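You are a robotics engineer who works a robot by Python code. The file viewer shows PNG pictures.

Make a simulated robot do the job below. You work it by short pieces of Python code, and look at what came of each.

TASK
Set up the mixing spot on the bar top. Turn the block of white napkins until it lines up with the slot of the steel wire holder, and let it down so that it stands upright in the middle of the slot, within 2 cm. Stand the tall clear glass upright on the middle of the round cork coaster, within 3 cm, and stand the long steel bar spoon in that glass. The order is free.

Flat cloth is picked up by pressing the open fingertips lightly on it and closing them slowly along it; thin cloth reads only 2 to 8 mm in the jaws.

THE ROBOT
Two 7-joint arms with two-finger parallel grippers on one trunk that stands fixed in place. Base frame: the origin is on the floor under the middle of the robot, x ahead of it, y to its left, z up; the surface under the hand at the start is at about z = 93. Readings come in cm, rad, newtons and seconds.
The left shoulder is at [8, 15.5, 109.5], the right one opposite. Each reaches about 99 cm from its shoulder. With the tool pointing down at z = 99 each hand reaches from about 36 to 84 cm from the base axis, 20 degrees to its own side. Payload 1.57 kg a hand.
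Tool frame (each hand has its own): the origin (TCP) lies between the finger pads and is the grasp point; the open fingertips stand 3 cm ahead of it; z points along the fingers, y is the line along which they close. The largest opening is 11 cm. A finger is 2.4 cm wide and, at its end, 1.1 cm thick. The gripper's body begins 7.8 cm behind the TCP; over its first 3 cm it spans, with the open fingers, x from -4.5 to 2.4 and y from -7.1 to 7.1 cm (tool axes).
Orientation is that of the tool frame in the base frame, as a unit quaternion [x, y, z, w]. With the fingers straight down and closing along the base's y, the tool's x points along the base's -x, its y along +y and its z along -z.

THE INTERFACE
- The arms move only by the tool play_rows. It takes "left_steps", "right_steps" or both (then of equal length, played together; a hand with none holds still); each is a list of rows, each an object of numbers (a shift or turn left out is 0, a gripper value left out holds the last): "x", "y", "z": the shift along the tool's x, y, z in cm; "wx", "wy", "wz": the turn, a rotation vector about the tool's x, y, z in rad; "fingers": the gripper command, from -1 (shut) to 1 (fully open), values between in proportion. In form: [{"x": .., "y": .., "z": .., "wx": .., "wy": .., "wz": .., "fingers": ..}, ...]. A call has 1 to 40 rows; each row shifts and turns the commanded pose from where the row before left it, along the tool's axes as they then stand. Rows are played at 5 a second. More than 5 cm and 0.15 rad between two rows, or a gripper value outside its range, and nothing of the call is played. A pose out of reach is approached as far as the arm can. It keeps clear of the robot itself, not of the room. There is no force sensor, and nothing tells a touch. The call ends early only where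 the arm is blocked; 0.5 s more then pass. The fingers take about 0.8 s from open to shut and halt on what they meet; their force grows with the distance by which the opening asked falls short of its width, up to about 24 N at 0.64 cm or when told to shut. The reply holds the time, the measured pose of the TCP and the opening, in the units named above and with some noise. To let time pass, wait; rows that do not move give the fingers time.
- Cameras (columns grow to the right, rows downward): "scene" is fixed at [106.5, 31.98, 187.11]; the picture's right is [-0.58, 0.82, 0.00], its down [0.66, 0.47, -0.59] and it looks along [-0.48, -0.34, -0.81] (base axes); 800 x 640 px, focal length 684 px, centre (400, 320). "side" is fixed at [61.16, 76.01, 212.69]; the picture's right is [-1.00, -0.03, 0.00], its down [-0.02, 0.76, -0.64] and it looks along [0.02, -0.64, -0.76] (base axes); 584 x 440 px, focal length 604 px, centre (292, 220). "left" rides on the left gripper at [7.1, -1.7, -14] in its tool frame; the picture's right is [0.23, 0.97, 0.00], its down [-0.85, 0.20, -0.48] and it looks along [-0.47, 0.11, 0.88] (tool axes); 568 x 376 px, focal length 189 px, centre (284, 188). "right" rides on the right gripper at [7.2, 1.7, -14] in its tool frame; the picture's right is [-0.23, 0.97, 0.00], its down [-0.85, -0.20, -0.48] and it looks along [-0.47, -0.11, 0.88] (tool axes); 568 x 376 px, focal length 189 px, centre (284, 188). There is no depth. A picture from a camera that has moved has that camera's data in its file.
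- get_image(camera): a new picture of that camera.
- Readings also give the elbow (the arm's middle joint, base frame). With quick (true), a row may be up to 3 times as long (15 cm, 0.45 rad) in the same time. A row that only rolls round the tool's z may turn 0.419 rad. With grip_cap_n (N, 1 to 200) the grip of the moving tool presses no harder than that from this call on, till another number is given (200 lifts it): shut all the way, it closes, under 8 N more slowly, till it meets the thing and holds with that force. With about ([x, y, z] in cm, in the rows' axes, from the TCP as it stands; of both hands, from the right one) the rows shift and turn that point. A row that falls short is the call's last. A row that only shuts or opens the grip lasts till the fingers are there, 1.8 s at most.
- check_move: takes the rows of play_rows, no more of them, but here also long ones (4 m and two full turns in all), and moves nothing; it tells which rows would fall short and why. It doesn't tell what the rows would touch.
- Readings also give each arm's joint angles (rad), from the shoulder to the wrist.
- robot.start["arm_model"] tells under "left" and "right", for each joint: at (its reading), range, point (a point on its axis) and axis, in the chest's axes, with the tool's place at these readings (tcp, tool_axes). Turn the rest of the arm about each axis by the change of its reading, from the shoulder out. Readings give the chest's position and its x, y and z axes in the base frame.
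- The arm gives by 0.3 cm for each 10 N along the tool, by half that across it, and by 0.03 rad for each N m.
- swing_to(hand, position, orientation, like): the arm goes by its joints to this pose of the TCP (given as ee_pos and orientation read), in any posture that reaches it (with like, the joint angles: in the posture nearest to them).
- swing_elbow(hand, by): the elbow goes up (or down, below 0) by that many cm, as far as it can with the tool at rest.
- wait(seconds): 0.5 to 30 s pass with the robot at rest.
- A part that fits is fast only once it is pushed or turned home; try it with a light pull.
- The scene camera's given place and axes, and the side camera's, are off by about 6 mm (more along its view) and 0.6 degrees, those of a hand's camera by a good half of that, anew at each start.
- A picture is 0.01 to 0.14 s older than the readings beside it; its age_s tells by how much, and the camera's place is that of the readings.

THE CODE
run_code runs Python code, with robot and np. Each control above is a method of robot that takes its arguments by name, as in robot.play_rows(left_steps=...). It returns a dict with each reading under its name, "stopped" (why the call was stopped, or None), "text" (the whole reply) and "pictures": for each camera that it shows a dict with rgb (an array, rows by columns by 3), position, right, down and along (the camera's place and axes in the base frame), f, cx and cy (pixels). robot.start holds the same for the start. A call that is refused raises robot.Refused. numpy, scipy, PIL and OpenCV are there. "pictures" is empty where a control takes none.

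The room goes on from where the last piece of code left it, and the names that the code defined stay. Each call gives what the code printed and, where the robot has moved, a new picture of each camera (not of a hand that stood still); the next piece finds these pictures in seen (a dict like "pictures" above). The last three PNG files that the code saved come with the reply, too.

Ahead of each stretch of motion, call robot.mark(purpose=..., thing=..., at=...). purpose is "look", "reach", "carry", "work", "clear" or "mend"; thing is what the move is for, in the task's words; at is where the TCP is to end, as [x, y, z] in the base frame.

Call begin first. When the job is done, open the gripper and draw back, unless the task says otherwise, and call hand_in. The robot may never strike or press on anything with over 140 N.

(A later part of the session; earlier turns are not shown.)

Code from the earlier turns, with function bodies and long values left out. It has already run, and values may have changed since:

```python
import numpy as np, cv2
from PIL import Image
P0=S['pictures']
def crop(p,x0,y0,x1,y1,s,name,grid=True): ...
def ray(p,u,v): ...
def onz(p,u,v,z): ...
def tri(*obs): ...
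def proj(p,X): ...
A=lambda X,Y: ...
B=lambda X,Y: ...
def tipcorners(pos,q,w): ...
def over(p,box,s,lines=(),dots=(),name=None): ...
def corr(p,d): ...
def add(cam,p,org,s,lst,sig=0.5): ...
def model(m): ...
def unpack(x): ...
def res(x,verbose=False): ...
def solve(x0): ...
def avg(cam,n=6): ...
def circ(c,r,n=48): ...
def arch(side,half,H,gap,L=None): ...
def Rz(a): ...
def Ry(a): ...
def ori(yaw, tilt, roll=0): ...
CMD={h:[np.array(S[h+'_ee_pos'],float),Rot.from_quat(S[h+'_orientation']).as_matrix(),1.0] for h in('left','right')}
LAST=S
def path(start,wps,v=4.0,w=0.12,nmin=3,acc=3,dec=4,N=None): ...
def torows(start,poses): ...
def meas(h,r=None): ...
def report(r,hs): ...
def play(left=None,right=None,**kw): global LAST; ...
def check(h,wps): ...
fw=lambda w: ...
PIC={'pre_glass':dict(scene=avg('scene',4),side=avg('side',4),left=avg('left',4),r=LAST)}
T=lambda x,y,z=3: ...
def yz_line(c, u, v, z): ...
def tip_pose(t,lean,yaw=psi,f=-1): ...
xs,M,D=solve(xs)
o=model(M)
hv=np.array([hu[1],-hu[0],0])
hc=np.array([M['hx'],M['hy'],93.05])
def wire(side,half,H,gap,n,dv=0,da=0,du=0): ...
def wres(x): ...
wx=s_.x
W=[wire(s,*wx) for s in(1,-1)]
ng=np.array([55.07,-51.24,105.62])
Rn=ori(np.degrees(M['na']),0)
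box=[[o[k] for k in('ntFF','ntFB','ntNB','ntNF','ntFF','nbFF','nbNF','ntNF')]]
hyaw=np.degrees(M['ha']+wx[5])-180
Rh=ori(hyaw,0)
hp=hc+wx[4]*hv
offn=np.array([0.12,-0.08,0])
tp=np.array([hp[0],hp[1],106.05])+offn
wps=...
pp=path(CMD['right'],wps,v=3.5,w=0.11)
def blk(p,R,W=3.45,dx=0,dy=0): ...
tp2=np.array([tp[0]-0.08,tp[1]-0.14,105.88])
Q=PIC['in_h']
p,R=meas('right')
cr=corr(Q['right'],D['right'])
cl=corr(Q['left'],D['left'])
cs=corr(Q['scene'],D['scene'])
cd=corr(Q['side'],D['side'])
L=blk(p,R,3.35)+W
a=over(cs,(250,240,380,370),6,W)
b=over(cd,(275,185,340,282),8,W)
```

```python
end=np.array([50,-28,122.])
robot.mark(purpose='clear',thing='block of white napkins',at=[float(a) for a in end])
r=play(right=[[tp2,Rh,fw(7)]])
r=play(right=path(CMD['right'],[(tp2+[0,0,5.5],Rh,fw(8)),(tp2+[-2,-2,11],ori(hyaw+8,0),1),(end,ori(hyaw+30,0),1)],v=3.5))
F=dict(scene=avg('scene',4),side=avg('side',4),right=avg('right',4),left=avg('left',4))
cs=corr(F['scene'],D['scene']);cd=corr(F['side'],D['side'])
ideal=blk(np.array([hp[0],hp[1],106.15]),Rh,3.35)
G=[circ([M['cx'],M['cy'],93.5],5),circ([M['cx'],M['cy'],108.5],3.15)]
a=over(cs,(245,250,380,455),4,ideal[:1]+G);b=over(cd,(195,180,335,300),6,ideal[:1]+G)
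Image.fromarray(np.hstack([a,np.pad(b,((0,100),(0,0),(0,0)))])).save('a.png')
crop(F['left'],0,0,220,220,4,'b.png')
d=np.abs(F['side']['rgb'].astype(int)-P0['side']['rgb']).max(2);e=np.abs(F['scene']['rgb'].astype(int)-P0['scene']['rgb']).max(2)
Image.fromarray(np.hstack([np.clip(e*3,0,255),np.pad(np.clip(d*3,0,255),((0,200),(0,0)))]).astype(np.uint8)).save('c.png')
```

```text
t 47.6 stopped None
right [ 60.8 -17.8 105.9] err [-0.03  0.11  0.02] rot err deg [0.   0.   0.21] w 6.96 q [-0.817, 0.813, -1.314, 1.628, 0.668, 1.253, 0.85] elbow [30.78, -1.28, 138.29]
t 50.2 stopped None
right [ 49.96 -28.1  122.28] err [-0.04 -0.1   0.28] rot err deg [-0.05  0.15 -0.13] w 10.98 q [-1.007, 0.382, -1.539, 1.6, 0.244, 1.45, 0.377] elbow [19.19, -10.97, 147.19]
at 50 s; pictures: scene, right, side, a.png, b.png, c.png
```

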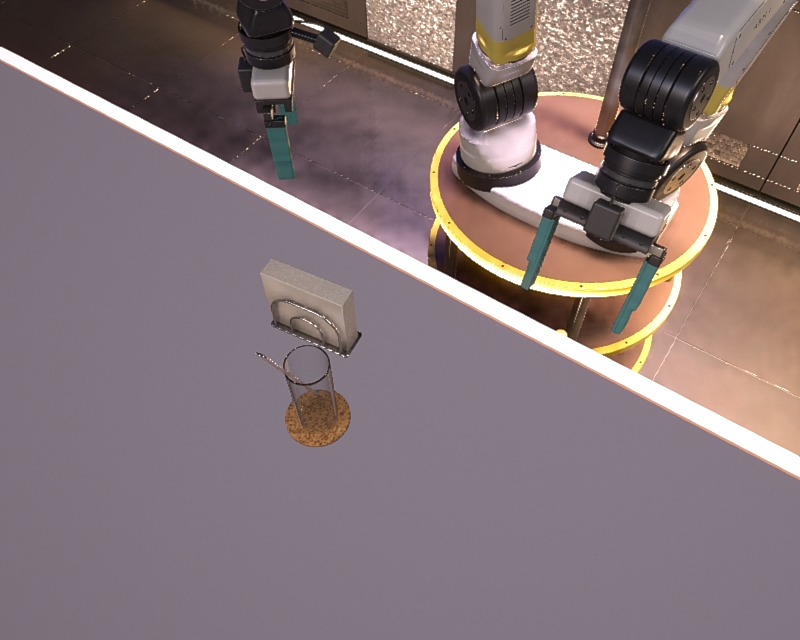

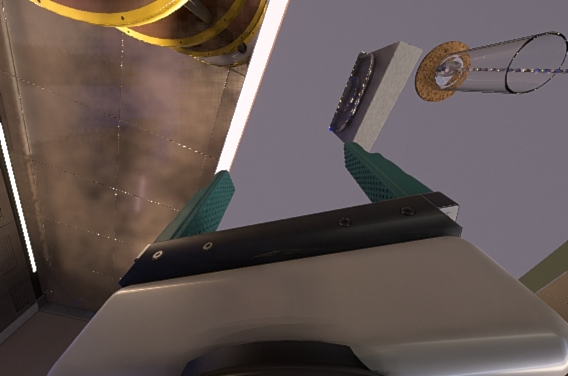

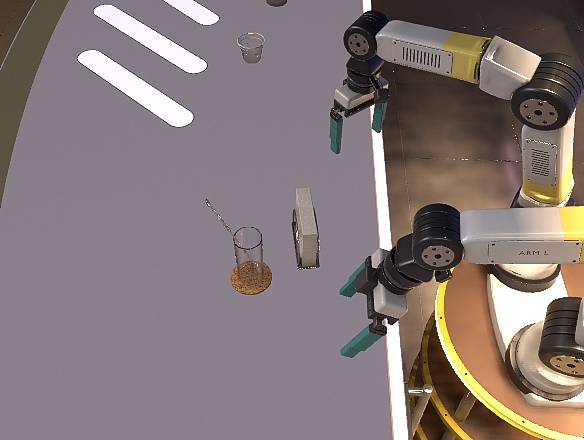

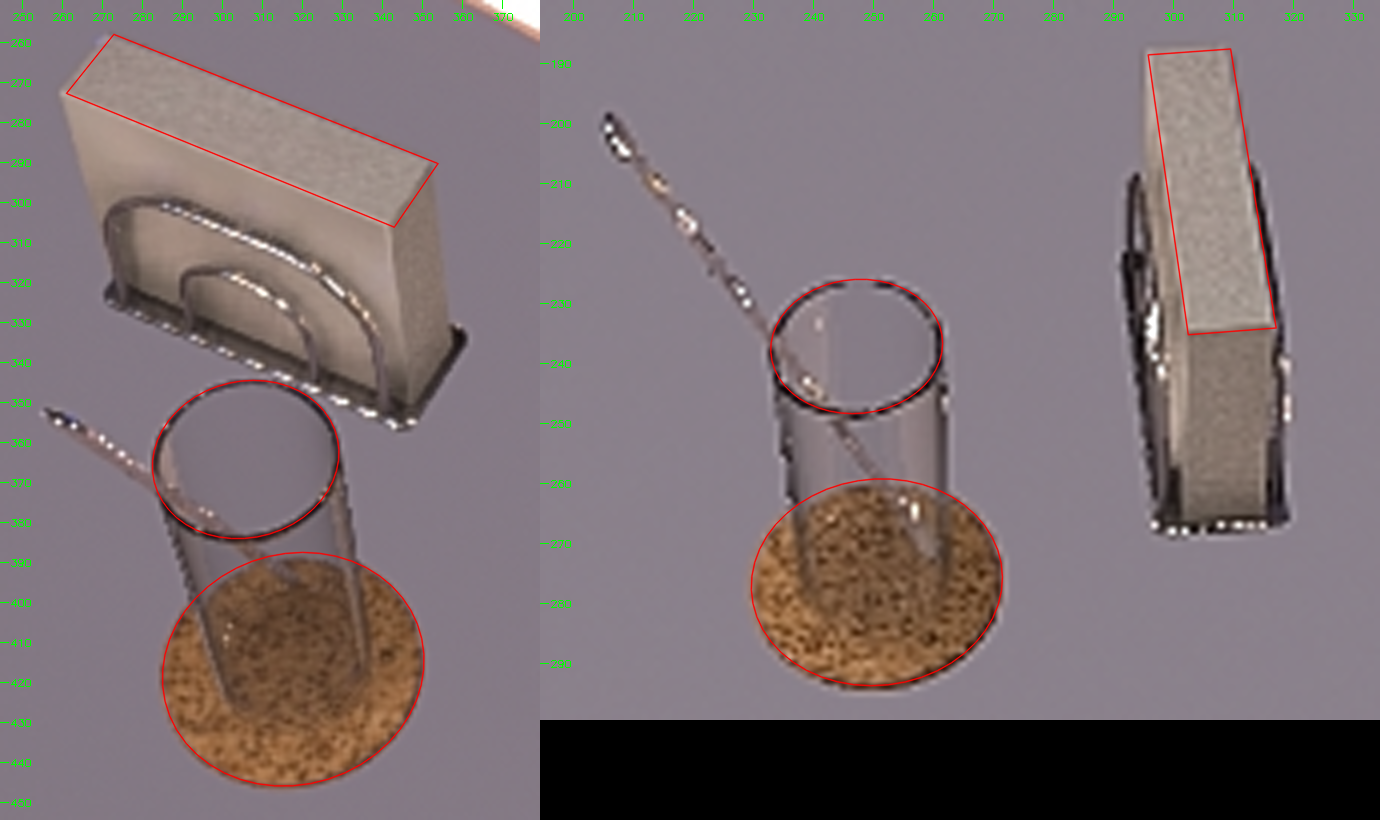

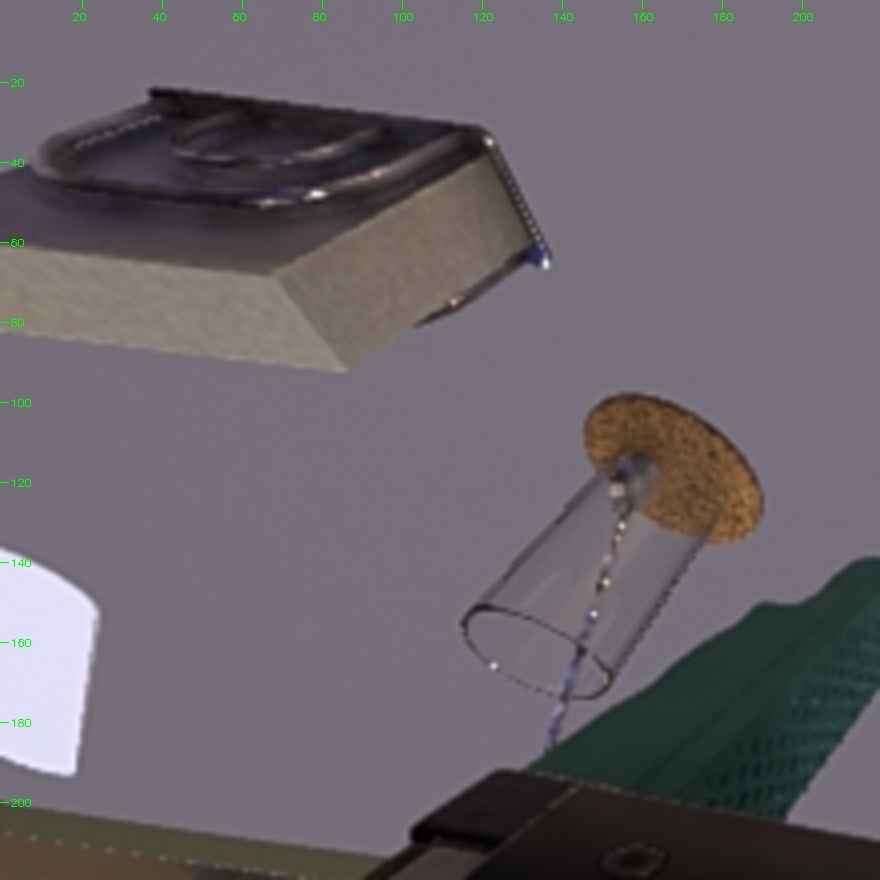

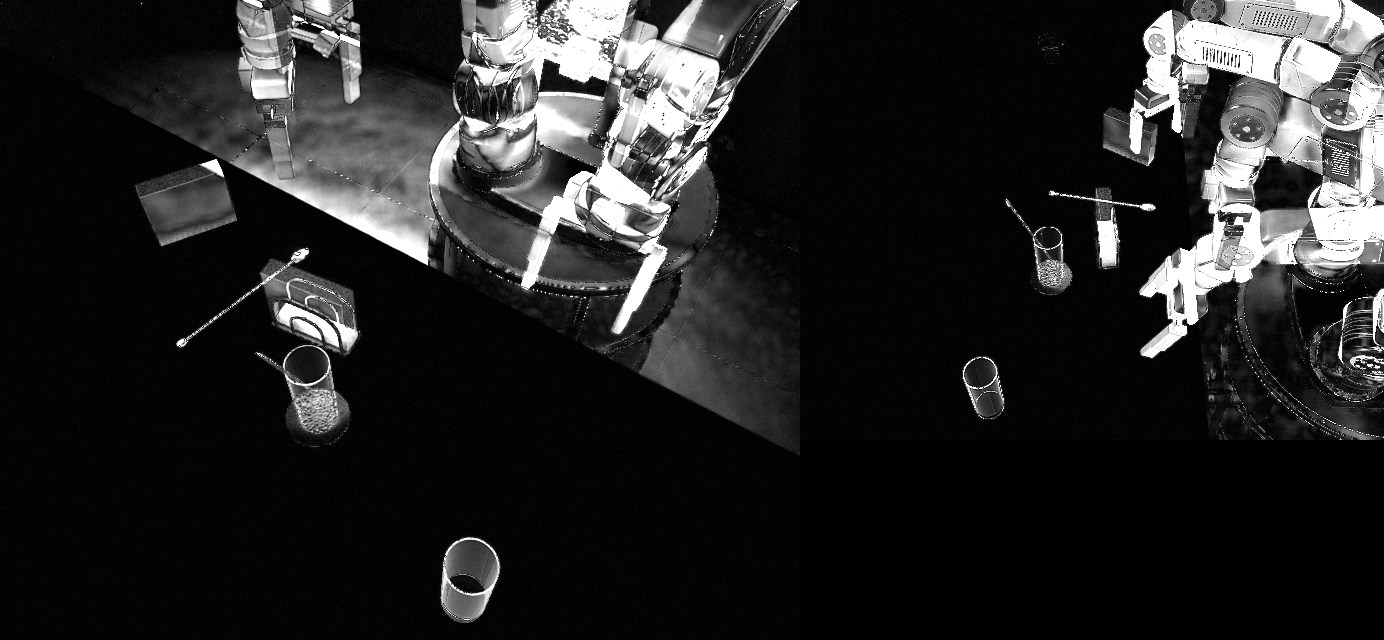

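Request:
hand_in()

```text
Handed in.
```

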